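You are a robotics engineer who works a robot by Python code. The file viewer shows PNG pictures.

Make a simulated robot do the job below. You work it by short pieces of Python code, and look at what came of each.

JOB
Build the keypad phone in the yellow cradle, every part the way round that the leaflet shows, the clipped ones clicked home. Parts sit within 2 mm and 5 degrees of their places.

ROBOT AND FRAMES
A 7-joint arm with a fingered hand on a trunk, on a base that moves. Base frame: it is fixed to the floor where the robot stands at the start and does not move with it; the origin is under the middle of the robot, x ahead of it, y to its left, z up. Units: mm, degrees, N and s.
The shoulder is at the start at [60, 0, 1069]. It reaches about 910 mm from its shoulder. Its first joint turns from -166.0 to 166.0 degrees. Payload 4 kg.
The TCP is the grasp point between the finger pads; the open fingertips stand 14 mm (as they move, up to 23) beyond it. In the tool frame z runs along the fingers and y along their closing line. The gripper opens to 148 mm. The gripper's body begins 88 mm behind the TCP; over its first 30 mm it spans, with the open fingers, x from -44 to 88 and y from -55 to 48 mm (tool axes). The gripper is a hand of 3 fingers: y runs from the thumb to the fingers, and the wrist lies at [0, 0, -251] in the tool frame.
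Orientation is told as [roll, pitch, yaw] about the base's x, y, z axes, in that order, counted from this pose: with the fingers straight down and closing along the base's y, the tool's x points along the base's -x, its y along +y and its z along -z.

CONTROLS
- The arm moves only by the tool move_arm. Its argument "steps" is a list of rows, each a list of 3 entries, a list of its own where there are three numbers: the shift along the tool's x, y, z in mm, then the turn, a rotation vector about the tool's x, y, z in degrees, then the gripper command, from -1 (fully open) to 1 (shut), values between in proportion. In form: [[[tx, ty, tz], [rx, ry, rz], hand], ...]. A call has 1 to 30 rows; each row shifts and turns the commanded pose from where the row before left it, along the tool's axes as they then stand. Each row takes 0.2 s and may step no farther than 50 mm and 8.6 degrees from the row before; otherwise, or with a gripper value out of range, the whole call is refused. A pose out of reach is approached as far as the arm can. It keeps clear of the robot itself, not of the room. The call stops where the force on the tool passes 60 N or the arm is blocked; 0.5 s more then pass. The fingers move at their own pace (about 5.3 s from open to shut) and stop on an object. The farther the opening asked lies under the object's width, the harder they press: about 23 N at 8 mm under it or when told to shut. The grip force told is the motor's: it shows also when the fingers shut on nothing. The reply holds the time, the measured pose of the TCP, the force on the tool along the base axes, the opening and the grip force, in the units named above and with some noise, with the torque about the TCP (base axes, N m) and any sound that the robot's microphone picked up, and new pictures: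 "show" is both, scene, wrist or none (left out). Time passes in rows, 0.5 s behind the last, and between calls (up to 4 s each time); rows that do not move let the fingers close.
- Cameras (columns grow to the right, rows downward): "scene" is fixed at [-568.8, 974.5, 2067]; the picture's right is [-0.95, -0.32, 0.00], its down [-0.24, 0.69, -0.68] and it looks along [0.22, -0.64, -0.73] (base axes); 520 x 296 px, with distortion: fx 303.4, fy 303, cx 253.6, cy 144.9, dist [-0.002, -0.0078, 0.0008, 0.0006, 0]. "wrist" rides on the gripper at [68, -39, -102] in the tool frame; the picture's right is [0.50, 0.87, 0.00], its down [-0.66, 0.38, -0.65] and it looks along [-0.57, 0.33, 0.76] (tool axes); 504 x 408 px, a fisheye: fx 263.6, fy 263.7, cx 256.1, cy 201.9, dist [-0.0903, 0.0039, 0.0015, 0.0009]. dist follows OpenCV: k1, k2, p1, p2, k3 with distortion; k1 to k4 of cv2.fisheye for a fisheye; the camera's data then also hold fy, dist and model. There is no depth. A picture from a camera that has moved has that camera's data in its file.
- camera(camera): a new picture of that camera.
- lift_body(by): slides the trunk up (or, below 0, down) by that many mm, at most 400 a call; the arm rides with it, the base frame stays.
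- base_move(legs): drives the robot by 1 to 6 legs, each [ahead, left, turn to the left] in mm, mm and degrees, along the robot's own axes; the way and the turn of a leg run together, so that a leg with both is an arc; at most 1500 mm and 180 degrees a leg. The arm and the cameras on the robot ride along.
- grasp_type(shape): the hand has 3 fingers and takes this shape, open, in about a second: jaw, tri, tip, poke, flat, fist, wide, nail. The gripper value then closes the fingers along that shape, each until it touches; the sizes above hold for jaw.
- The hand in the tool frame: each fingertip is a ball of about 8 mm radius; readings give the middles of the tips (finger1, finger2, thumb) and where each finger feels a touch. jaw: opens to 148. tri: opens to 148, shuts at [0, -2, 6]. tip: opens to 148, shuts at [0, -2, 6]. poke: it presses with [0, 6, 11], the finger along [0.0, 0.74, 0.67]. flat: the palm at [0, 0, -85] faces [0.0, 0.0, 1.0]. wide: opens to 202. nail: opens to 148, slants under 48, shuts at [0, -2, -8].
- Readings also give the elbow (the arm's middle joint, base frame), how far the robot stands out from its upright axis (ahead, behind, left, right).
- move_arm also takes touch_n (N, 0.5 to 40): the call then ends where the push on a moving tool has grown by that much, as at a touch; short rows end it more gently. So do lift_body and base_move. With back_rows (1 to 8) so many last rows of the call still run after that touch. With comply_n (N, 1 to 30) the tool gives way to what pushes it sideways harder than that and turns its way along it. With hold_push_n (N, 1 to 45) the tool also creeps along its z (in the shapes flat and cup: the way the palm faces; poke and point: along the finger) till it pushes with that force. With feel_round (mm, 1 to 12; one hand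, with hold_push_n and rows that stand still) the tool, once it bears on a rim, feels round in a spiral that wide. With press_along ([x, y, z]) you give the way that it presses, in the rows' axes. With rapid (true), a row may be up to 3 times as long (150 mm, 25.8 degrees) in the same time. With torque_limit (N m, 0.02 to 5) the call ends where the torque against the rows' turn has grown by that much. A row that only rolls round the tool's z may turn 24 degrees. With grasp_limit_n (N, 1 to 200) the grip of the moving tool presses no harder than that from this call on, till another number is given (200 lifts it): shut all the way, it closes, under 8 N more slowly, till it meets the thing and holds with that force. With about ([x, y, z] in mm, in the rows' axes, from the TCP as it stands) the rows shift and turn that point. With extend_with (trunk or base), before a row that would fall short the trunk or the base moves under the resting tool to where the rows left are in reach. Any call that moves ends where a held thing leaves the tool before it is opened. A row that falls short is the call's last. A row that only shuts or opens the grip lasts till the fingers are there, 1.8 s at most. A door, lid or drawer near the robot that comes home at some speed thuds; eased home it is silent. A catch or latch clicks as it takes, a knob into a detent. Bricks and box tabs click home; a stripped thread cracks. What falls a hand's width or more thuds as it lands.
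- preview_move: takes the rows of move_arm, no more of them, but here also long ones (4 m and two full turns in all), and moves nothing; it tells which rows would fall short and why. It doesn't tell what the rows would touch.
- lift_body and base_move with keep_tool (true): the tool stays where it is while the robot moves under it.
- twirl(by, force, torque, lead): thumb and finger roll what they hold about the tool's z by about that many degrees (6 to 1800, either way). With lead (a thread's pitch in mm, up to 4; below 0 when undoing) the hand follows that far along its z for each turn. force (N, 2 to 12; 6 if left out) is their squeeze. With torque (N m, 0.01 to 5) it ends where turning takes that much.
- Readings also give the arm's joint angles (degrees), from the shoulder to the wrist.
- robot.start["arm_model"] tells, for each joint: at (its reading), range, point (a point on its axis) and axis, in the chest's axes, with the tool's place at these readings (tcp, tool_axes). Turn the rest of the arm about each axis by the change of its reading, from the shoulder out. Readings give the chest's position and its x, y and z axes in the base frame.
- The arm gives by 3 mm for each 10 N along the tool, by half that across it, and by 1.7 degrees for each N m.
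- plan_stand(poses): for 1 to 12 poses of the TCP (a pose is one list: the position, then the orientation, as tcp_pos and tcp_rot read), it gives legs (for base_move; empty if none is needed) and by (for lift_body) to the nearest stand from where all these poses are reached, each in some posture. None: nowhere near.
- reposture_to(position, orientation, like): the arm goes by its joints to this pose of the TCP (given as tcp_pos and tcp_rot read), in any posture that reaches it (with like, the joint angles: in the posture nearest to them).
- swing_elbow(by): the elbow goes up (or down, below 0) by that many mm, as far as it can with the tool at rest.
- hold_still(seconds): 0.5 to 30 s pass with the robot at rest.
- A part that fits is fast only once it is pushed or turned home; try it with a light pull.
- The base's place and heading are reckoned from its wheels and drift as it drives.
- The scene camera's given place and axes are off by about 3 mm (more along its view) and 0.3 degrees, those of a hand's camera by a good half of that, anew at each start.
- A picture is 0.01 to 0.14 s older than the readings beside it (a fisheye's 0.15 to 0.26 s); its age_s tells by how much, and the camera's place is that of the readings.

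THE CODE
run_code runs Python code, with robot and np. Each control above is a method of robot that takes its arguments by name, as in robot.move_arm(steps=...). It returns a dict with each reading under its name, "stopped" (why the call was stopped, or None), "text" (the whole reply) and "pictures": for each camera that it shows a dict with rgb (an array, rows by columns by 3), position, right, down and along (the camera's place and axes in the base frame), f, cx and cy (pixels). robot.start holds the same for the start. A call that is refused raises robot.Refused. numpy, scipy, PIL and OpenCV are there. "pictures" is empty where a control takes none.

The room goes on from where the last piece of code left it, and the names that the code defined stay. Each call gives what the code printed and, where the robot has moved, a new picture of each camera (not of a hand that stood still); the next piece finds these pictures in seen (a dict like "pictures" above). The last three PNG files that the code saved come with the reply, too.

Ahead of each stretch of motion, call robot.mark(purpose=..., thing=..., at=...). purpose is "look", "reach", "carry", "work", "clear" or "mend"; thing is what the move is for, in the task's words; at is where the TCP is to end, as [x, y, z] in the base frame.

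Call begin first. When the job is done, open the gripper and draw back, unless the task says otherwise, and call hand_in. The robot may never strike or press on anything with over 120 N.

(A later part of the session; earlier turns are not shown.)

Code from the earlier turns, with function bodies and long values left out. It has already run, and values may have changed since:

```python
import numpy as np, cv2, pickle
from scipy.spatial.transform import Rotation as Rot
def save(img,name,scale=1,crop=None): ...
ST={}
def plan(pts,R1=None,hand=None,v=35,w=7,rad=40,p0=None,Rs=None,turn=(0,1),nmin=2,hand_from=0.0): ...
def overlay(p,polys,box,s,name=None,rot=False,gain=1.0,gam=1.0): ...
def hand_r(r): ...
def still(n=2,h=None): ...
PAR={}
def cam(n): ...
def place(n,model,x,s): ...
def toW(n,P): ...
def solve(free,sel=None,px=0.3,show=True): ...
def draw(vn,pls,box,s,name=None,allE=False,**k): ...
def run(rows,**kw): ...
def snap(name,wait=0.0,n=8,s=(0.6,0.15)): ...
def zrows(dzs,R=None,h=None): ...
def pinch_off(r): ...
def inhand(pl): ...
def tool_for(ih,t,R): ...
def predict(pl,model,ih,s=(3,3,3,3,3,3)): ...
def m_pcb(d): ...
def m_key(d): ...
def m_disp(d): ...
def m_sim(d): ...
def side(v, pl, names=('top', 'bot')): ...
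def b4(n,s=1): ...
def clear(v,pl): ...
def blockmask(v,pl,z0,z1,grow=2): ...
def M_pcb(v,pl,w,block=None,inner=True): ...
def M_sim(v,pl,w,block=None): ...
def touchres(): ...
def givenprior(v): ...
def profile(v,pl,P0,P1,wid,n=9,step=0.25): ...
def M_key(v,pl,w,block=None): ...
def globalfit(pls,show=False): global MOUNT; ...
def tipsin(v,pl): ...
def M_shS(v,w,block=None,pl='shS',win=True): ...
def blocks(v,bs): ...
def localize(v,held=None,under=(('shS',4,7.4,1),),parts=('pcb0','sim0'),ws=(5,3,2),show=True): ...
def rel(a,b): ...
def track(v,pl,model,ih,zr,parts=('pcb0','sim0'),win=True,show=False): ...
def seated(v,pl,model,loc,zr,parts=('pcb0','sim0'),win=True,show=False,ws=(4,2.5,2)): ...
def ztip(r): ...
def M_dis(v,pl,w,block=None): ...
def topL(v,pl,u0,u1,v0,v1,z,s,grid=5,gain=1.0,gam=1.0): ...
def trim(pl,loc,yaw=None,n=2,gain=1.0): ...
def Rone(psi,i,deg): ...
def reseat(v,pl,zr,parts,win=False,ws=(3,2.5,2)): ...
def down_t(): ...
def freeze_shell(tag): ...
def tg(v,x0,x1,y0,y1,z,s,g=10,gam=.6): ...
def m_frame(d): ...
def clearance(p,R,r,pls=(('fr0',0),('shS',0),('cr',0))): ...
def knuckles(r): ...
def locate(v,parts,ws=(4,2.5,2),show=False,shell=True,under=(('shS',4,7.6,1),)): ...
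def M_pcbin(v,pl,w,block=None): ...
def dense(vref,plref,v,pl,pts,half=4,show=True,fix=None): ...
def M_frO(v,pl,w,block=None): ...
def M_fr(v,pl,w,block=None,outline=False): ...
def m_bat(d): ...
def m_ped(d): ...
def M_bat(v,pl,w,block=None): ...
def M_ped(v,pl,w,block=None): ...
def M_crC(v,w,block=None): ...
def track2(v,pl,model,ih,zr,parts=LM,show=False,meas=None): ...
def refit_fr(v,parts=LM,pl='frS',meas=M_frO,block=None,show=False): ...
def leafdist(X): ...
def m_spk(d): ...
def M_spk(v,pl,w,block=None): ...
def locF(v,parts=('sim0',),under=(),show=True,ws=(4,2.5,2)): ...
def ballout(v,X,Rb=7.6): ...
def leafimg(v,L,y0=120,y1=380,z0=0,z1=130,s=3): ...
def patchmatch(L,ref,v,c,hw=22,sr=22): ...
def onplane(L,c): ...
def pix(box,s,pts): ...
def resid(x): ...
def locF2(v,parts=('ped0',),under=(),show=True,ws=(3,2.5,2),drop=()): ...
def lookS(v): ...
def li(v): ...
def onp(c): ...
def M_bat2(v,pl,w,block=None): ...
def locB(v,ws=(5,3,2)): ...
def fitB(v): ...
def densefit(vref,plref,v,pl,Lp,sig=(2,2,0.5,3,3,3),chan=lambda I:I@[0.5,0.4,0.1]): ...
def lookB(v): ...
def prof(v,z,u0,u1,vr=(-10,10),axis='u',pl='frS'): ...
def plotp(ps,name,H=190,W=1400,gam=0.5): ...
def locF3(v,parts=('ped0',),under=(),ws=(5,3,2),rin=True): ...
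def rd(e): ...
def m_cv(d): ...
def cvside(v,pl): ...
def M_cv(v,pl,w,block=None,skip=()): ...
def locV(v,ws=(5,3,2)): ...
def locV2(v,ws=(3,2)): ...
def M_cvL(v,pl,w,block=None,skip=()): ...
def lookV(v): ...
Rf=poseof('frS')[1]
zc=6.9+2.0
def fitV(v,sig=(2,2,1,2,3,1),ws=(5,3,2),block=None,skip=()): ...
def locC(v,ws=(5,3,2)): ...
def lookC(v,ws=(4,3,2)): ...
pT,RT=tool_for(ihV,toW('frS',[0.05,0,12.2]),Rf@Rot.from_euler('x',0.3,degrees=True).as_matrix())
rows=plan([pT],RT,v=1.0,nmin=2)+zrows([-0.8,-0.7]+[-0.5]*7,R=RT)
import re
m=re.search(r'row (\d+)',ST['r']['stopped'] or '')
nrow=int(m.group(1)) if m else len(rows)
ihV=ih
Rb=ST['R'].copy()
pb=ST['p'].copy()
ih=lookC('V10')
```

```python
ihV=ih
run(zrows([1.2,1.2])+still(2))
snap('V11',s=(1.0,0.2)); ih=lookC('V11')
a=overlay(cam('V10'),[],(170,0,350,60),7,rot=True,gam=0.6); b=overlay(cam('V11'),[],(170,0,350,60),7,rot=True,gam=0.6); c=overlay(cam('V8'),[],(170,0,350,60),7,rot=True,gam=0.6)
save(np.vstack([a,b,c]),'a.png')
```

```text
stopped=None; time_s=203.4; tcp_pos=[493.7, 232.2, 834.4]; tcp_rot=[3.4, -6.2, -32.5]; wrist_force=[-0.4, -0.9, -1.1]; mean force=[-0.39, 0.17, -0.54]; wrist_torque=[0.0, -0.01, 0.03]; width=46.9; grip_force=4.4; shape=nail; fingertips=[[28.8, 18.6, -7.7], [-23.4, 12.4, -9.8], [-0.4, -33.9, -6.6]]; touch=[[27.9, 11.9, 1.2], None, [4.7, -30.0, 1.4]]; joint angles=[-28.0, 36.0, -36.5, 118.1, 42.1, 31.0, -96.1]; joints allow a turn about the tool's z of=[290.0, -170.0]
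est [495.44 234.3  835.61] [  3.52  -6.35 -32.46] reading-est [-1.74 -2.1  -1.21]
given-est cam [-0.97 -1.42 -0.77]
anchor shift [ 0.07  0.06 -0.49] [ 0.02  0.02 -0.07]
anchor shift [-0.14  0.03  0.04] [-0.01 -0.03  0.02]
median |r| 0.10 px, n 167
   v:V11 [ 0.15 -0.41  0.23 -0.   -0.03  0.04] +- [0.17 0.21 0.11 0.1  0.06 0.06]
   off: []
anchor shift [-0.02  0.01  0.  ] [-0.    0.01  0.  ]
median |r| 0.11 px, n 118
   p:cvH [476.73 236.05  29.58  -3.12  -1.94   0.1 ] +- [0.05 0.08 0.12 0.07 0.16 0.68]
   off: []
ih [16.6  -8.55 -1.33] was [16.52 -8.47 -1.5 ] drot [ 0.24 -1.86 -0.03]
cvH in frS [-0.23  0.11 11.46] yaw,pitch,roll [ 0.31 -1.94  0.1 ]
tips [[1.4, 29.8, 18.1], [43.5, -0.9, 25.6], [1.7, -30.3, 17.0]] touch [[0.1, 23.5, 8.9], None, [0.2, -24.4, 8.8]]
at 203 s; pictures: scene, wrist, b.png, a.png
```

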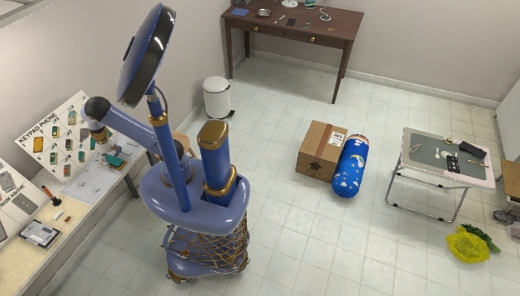

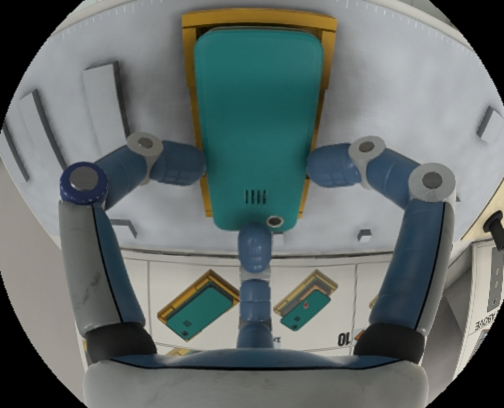

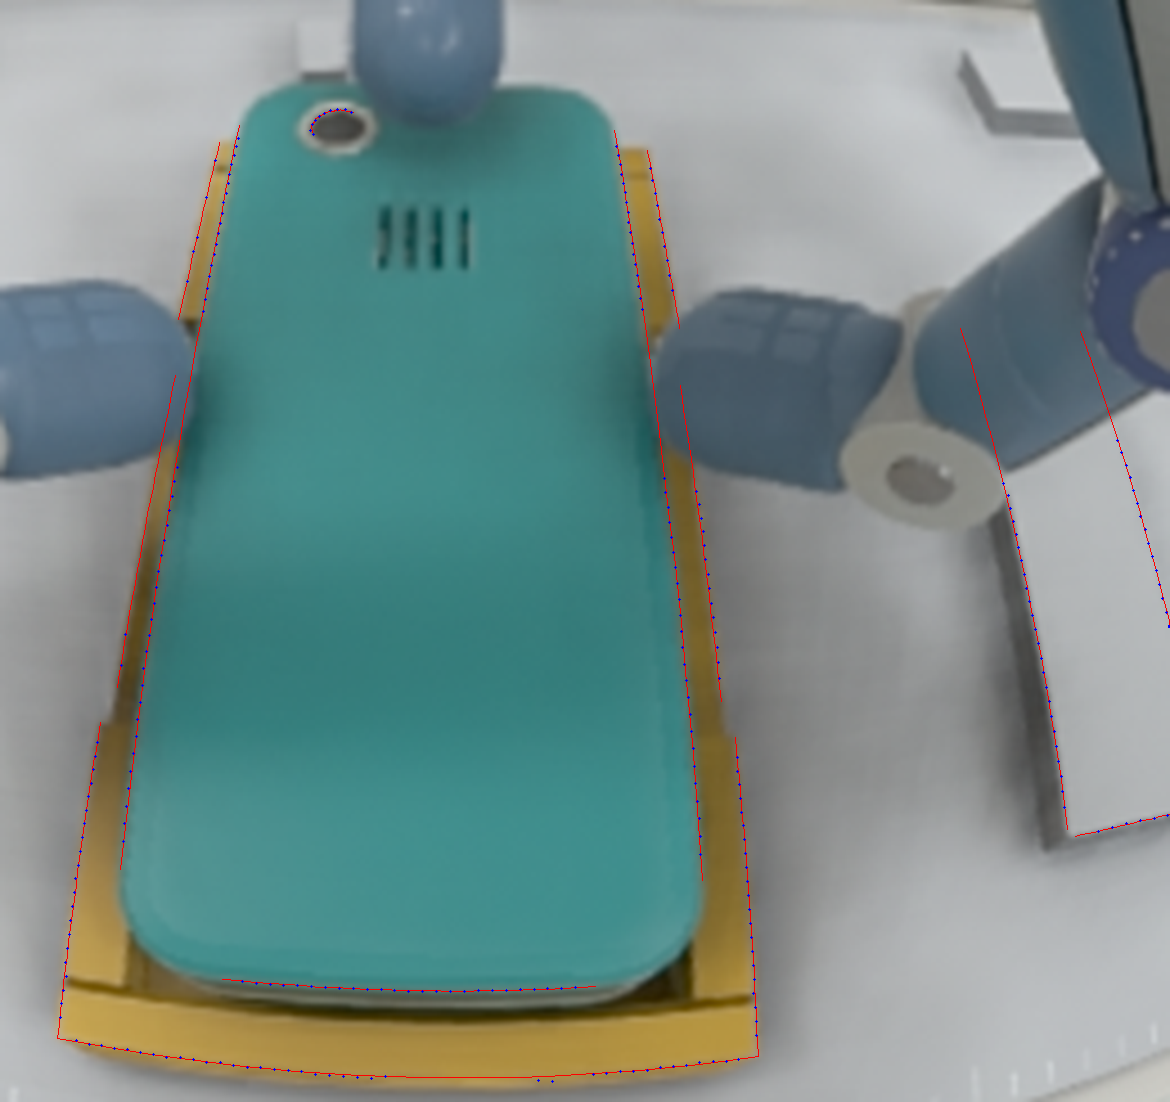

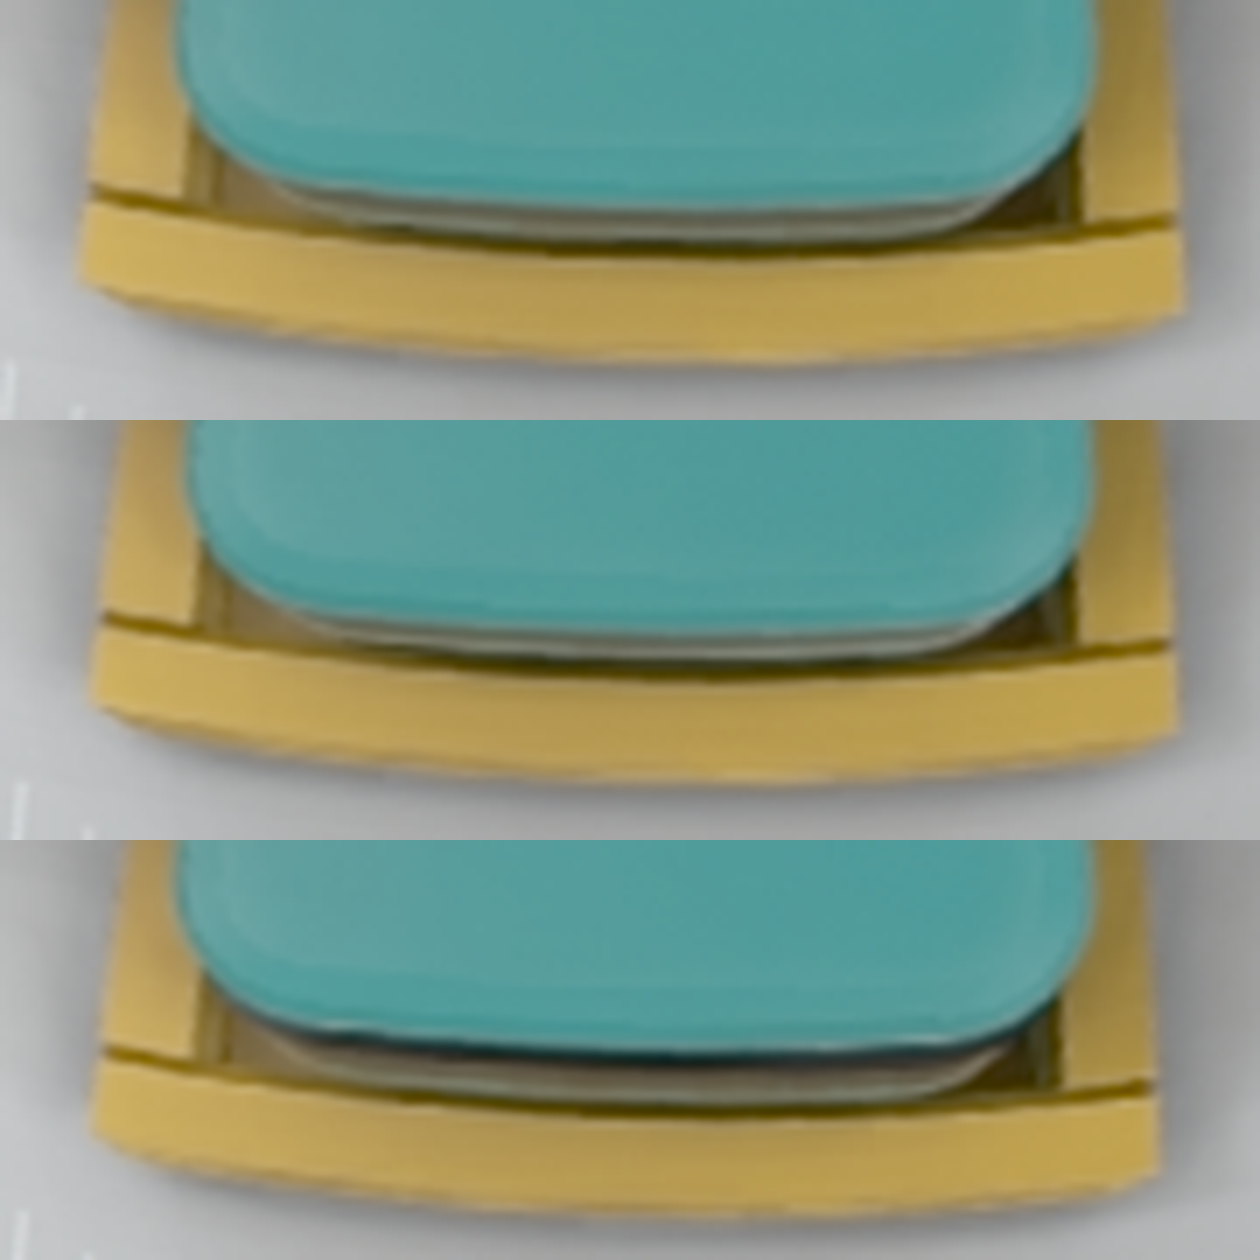

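```python
Rb=ST['R'].copy(); pb=ST['p'].copy()
r=run(zrows([-0.8,-0.6]+[-0.5]*5),touch_n=2.0)
ST['R']=Rb; ST['p']=pb-[0,0,1.9]
snap('V12',s=(1.0,0.2)); ih=lookC('V12'); rel('cvH','cr')
```

```text
(pose from readings)
stopped=stopped in row 6: the force on the tool changed by as much as was asked; the commanded pose now lies on the row's line, as far along as the tool got; time_s=205.2; tcp_pos=[493.2, 233.2, 831.5]; tcp_rot=[3.4, -6.1, -32.5]; wrist_force=[1.2, -0.3, 1.3]; wrist_torque=[-0.01, 0.02, -0.03]; width=46.9; grip_force=4.7; shape=nail; fingertips=[[28.8, 18.6, -7.7], [-23.4, 12.4, -9.8], [-0.4, -33.9, -6.6]]; touch=[[28.1, 11.8, 0.5], None, [5.1, -29.6, 1.8]]; joint angles=[-27.7, 36.2, -36.2, 118.1, 42.3, 30.8, -96.2]; joints allow a turn about the tool's z of=[290.0, -170.0]; stopped in row 6=the force on the tool changed by as much as was asked; the commanded pose now lies on the row's line, as far along as the tool got
est [494.85 235.4  832.26] [  3.53  -6.25 -32.5 ] reading-est [-1.65 -2.2  -0.76]
given-est cam [-0.87 -0.57 -0.52]
anchor shift [-0.11  0.03  0.05] [ 0.02  0.01 -0.01]
anchor shift [-0.14  0.02  0.02] [-0.01 -0.02  0.02]
median |r| 0.10 px, n 180
   v:V12 [ 0.02 -0.15 -0.25 -0.02  0.01 -0.  ] +- [0.16 0.2  0.09 0.1  0.06 0.06]
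   off: []
anchor shift [-0.01  0.    0.  ] [-0.   -0.01 -0.  ]
median |r| 0.08 px, n 118
   p:cvH [476.49 236.06  27.79  -3.26  -0.09   0.36] +- [0.05 0.08 0.12 0.07 0.15 0.65]
   off: []
ih [16.55 -8.57 -1.37] was [16.52 -8.47 -1.5 ] drot [0.09 0.   0.23]
cvH in frS [-0.46  0.11  9.67] yaw,pitch,roll [ 0.17 -0.09  0.36]
tips [[1.1, 29.8, 16.3], [43.2, -0.8, 23.8], [1.5, -30.3, 15.2]] touch [[-0.5, 23.5, 7.8], None, [-0.2, -23.8, 6.5]]
cvH in cr [-0.36  0.34 27.79] yaw,pitch,roll [ 0.3  -0.09  0.36]
at 205 s; pictures: scene, wrist, b.png
```

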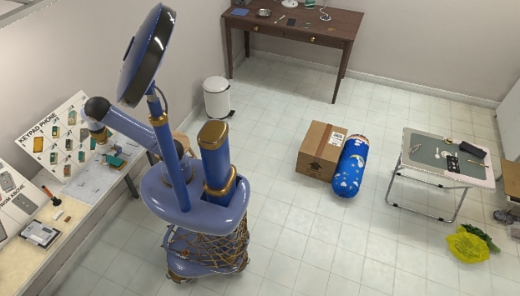

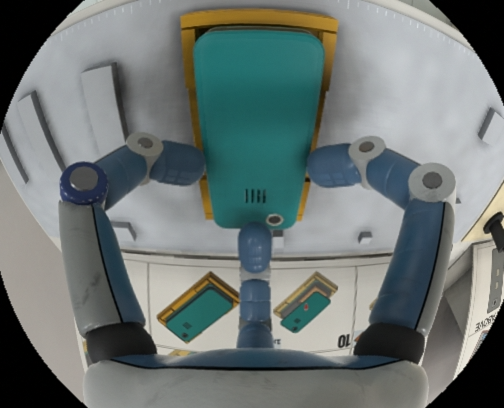

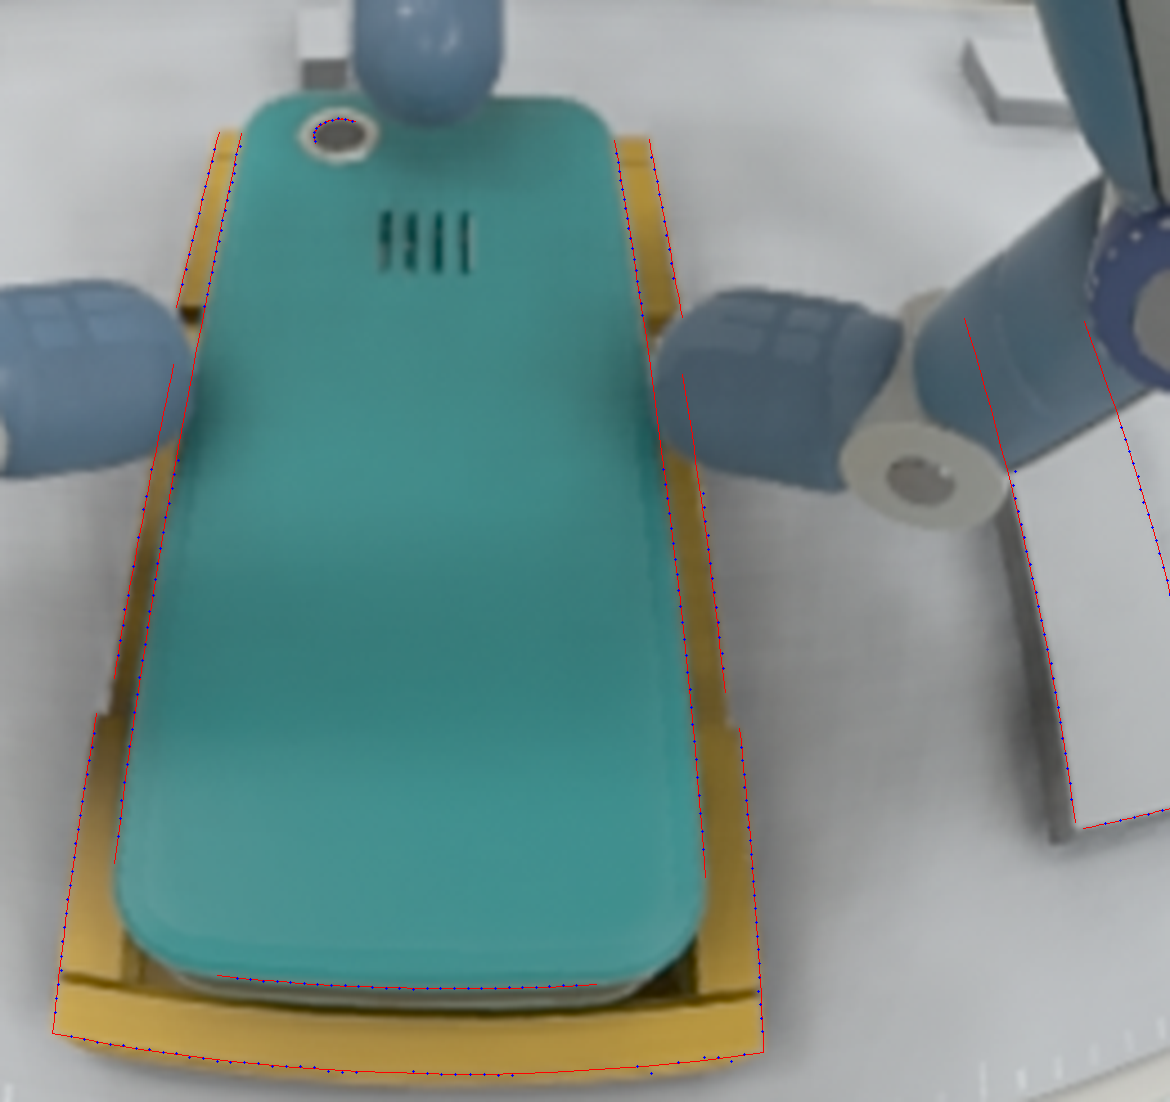

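```python
pe=ST['p']+[-70,0,85]
robot.mark(purpose='clear',thing='back cover',at=pe.round(1).tolist())
h=hand_r(36.2)
rows=zrows([0.7,0.9,0.9,0.5,3.0],h=h)
p1=ST['p']+[0,0,6.0]
r2=plan([p1+[0,0,30],pe],ST['R'],v=22,rad=18,p0=p1)
for i,q in enumerate(r2): q[2]=h if i<1 else hand_r(52)
run(rows+r2+still(2,hand_r(52)))
snap('E1',s=(1.5,0.3))
overlay(cam('E1'),[],(196,110,316,240),8,'a.png',rot=True,gam=0.7)
```

```text
stopped=None; time_s=209.2; tcp_pos=[423.3, 234.4, 915.7]; tcp_rot=[3.4, -6.2, -32.5]; wrist_force=[-0.2, 0.3, 0.4]; mean force=[-0.24, -0.37, -0.05]; wrist_torque=[0.02, 0.01, -0.03]; width=88.7; grip_force=0.0; shape=nail; fingertips=[[44.4, 25.0, 6.8], [-45.0, 25.4, 6.0], [0.0, -52.3, 5.6]]; joint angles=[-45.8, 16.8, -53.5, 129.8, 24.3, 35.2, -83.0]; joints allow a turn about the tool's z of=[300.0, -100.0]
est [425.08 234.46 918.33] [  3.54  -6.36 -32.49] reading-est [-1.78 -0.06 -2.63]
given-est cam [ 1.42 -0.1  -0.57]
at 209 s; pictures: scene, wrist, a.png
```

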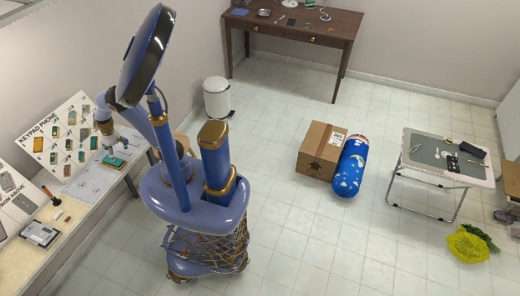

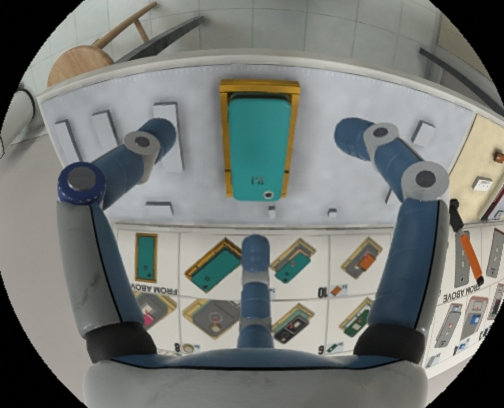

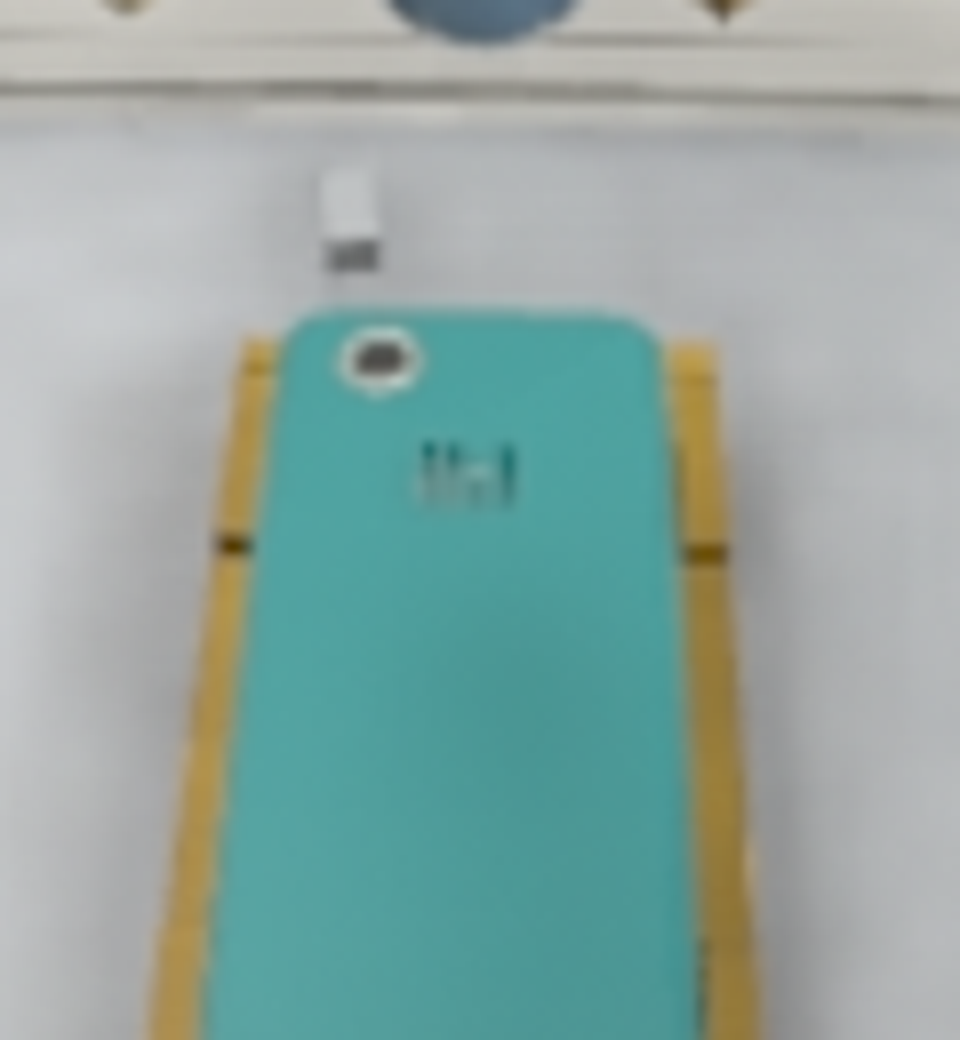

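```python
x0=PAR['p:cvH'].copy(); place('cvE','cv',x0,(2,2,0.7,2,1.5,1.5))
for w in (5,3,2):
    b0=blocks('E1',[('cvE',-2.2,0,1),('shS',4,15.1,1)])
    M_ped('E1','ped0',w,b0); M_crC('E1',w,b0)
    solve(['v:E1'],lambda k:k[0]=='E1' and k[1] in('ped0','cr') and k[1:]!=('cr','top-u'),show=w==2,px=0.3 if w<4 else 1.0)
for w in (3,2): M_cv('E1','cvE',w); solve(['p:cvE'],lambda k:k[:2]==('E1','cvE'),show=w==2)
rel('cvE','cr')
overlay(cam('E1'),[],(200,70,320,220),7,'a.png',rot=True,gam=0.8)
overlay(cam('E1'),[],(20,50,504,360),3,'b.png',rot=True,gam=0.9)
```

```text
median |r| 0.12 px, n 97
   v:E1 [ 0.89  0.25  0.27 -0.07  0.1   0.05] +- [0.56 0.71 0.25 0.19 0.11 0.11]
   off: []
median |r| 0.10 px, n 70
   p:cvE [476.1  236.01  27.98  -3.31  -0.15   0.51] +- [0.27 0.09 0.39 0.15 0.21 0.9 ]
   off: []
cvE in cr [-0.75  0.26 27.98] yaw,pitch,roll [ 0.25 -0.15  0.51]
at 209 s; pictures: a.png, b.png
```

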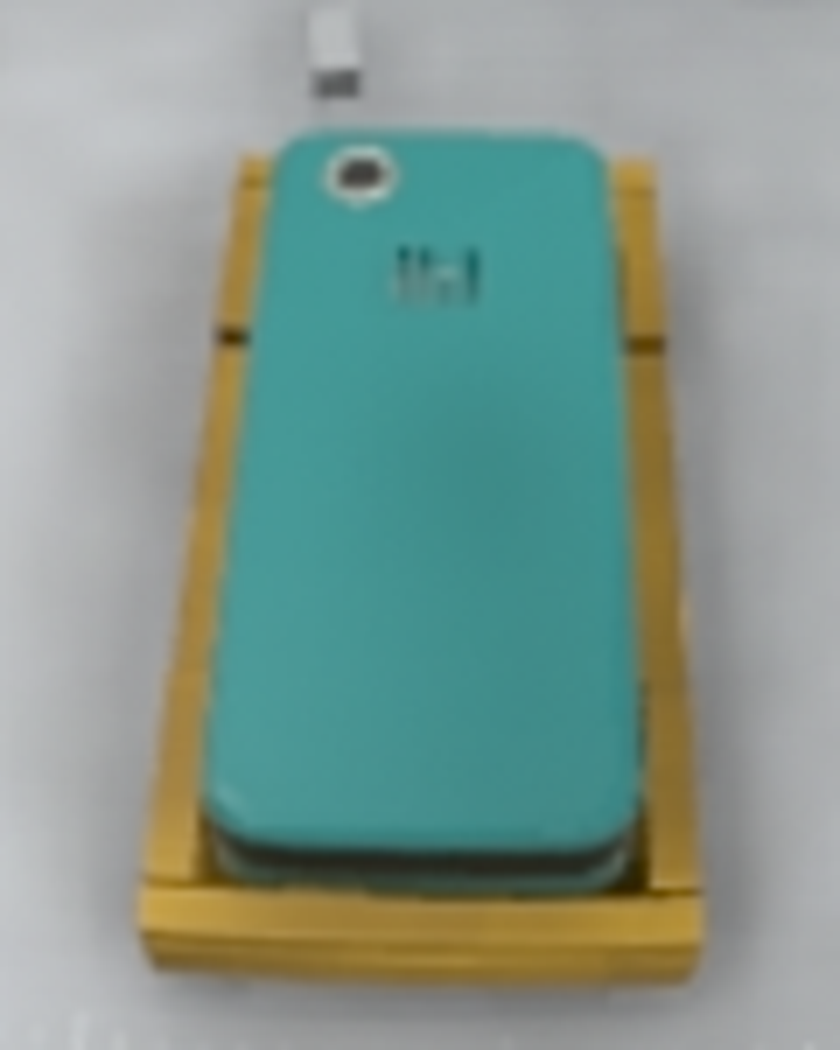

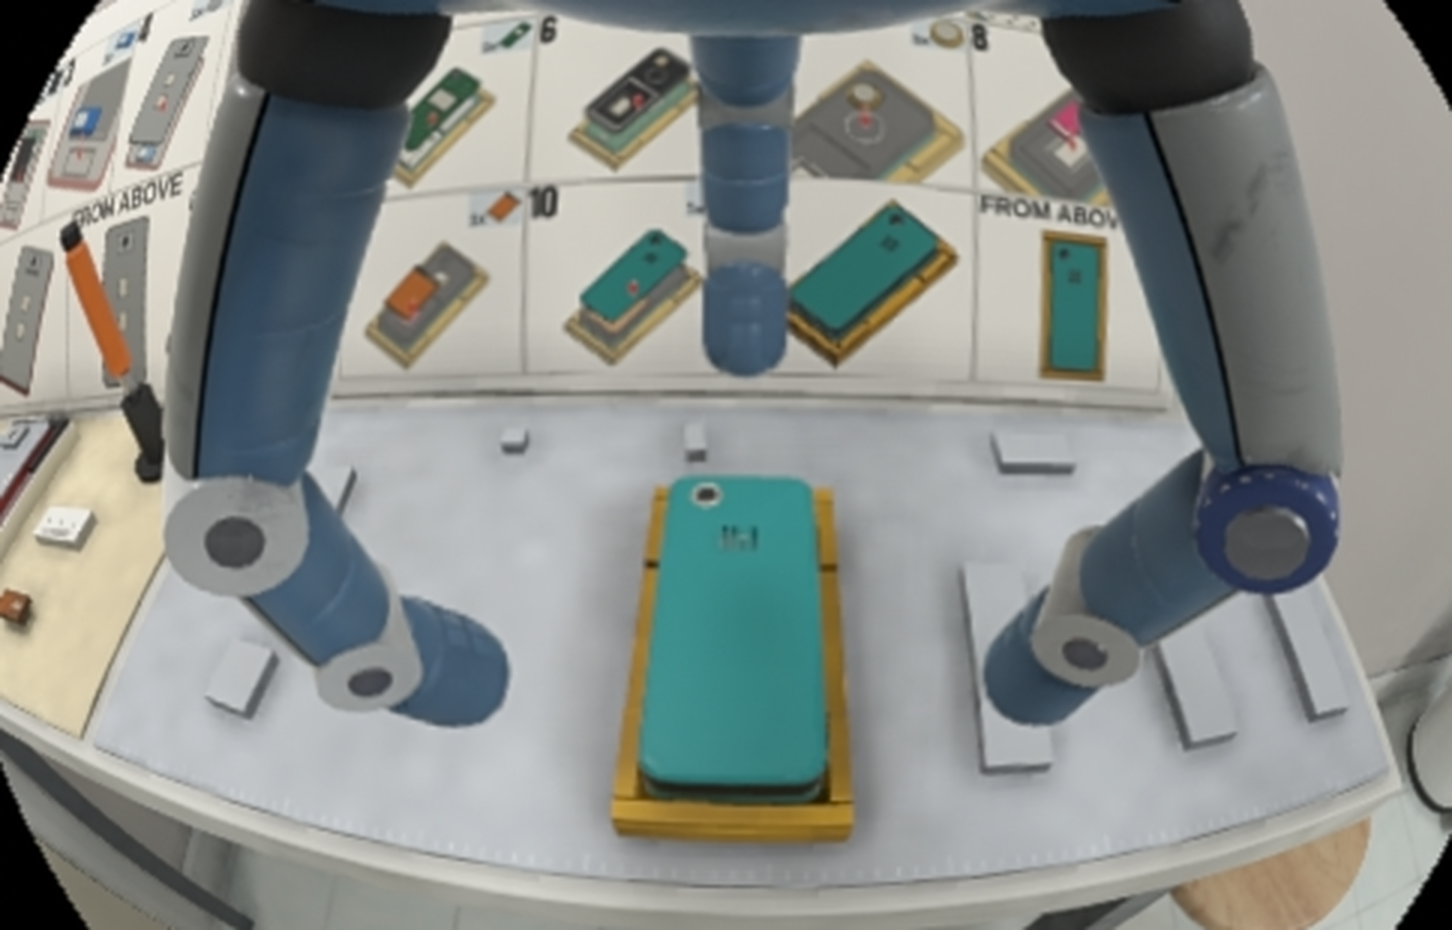

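Request:
hand_in()

```text
Handed in.
```

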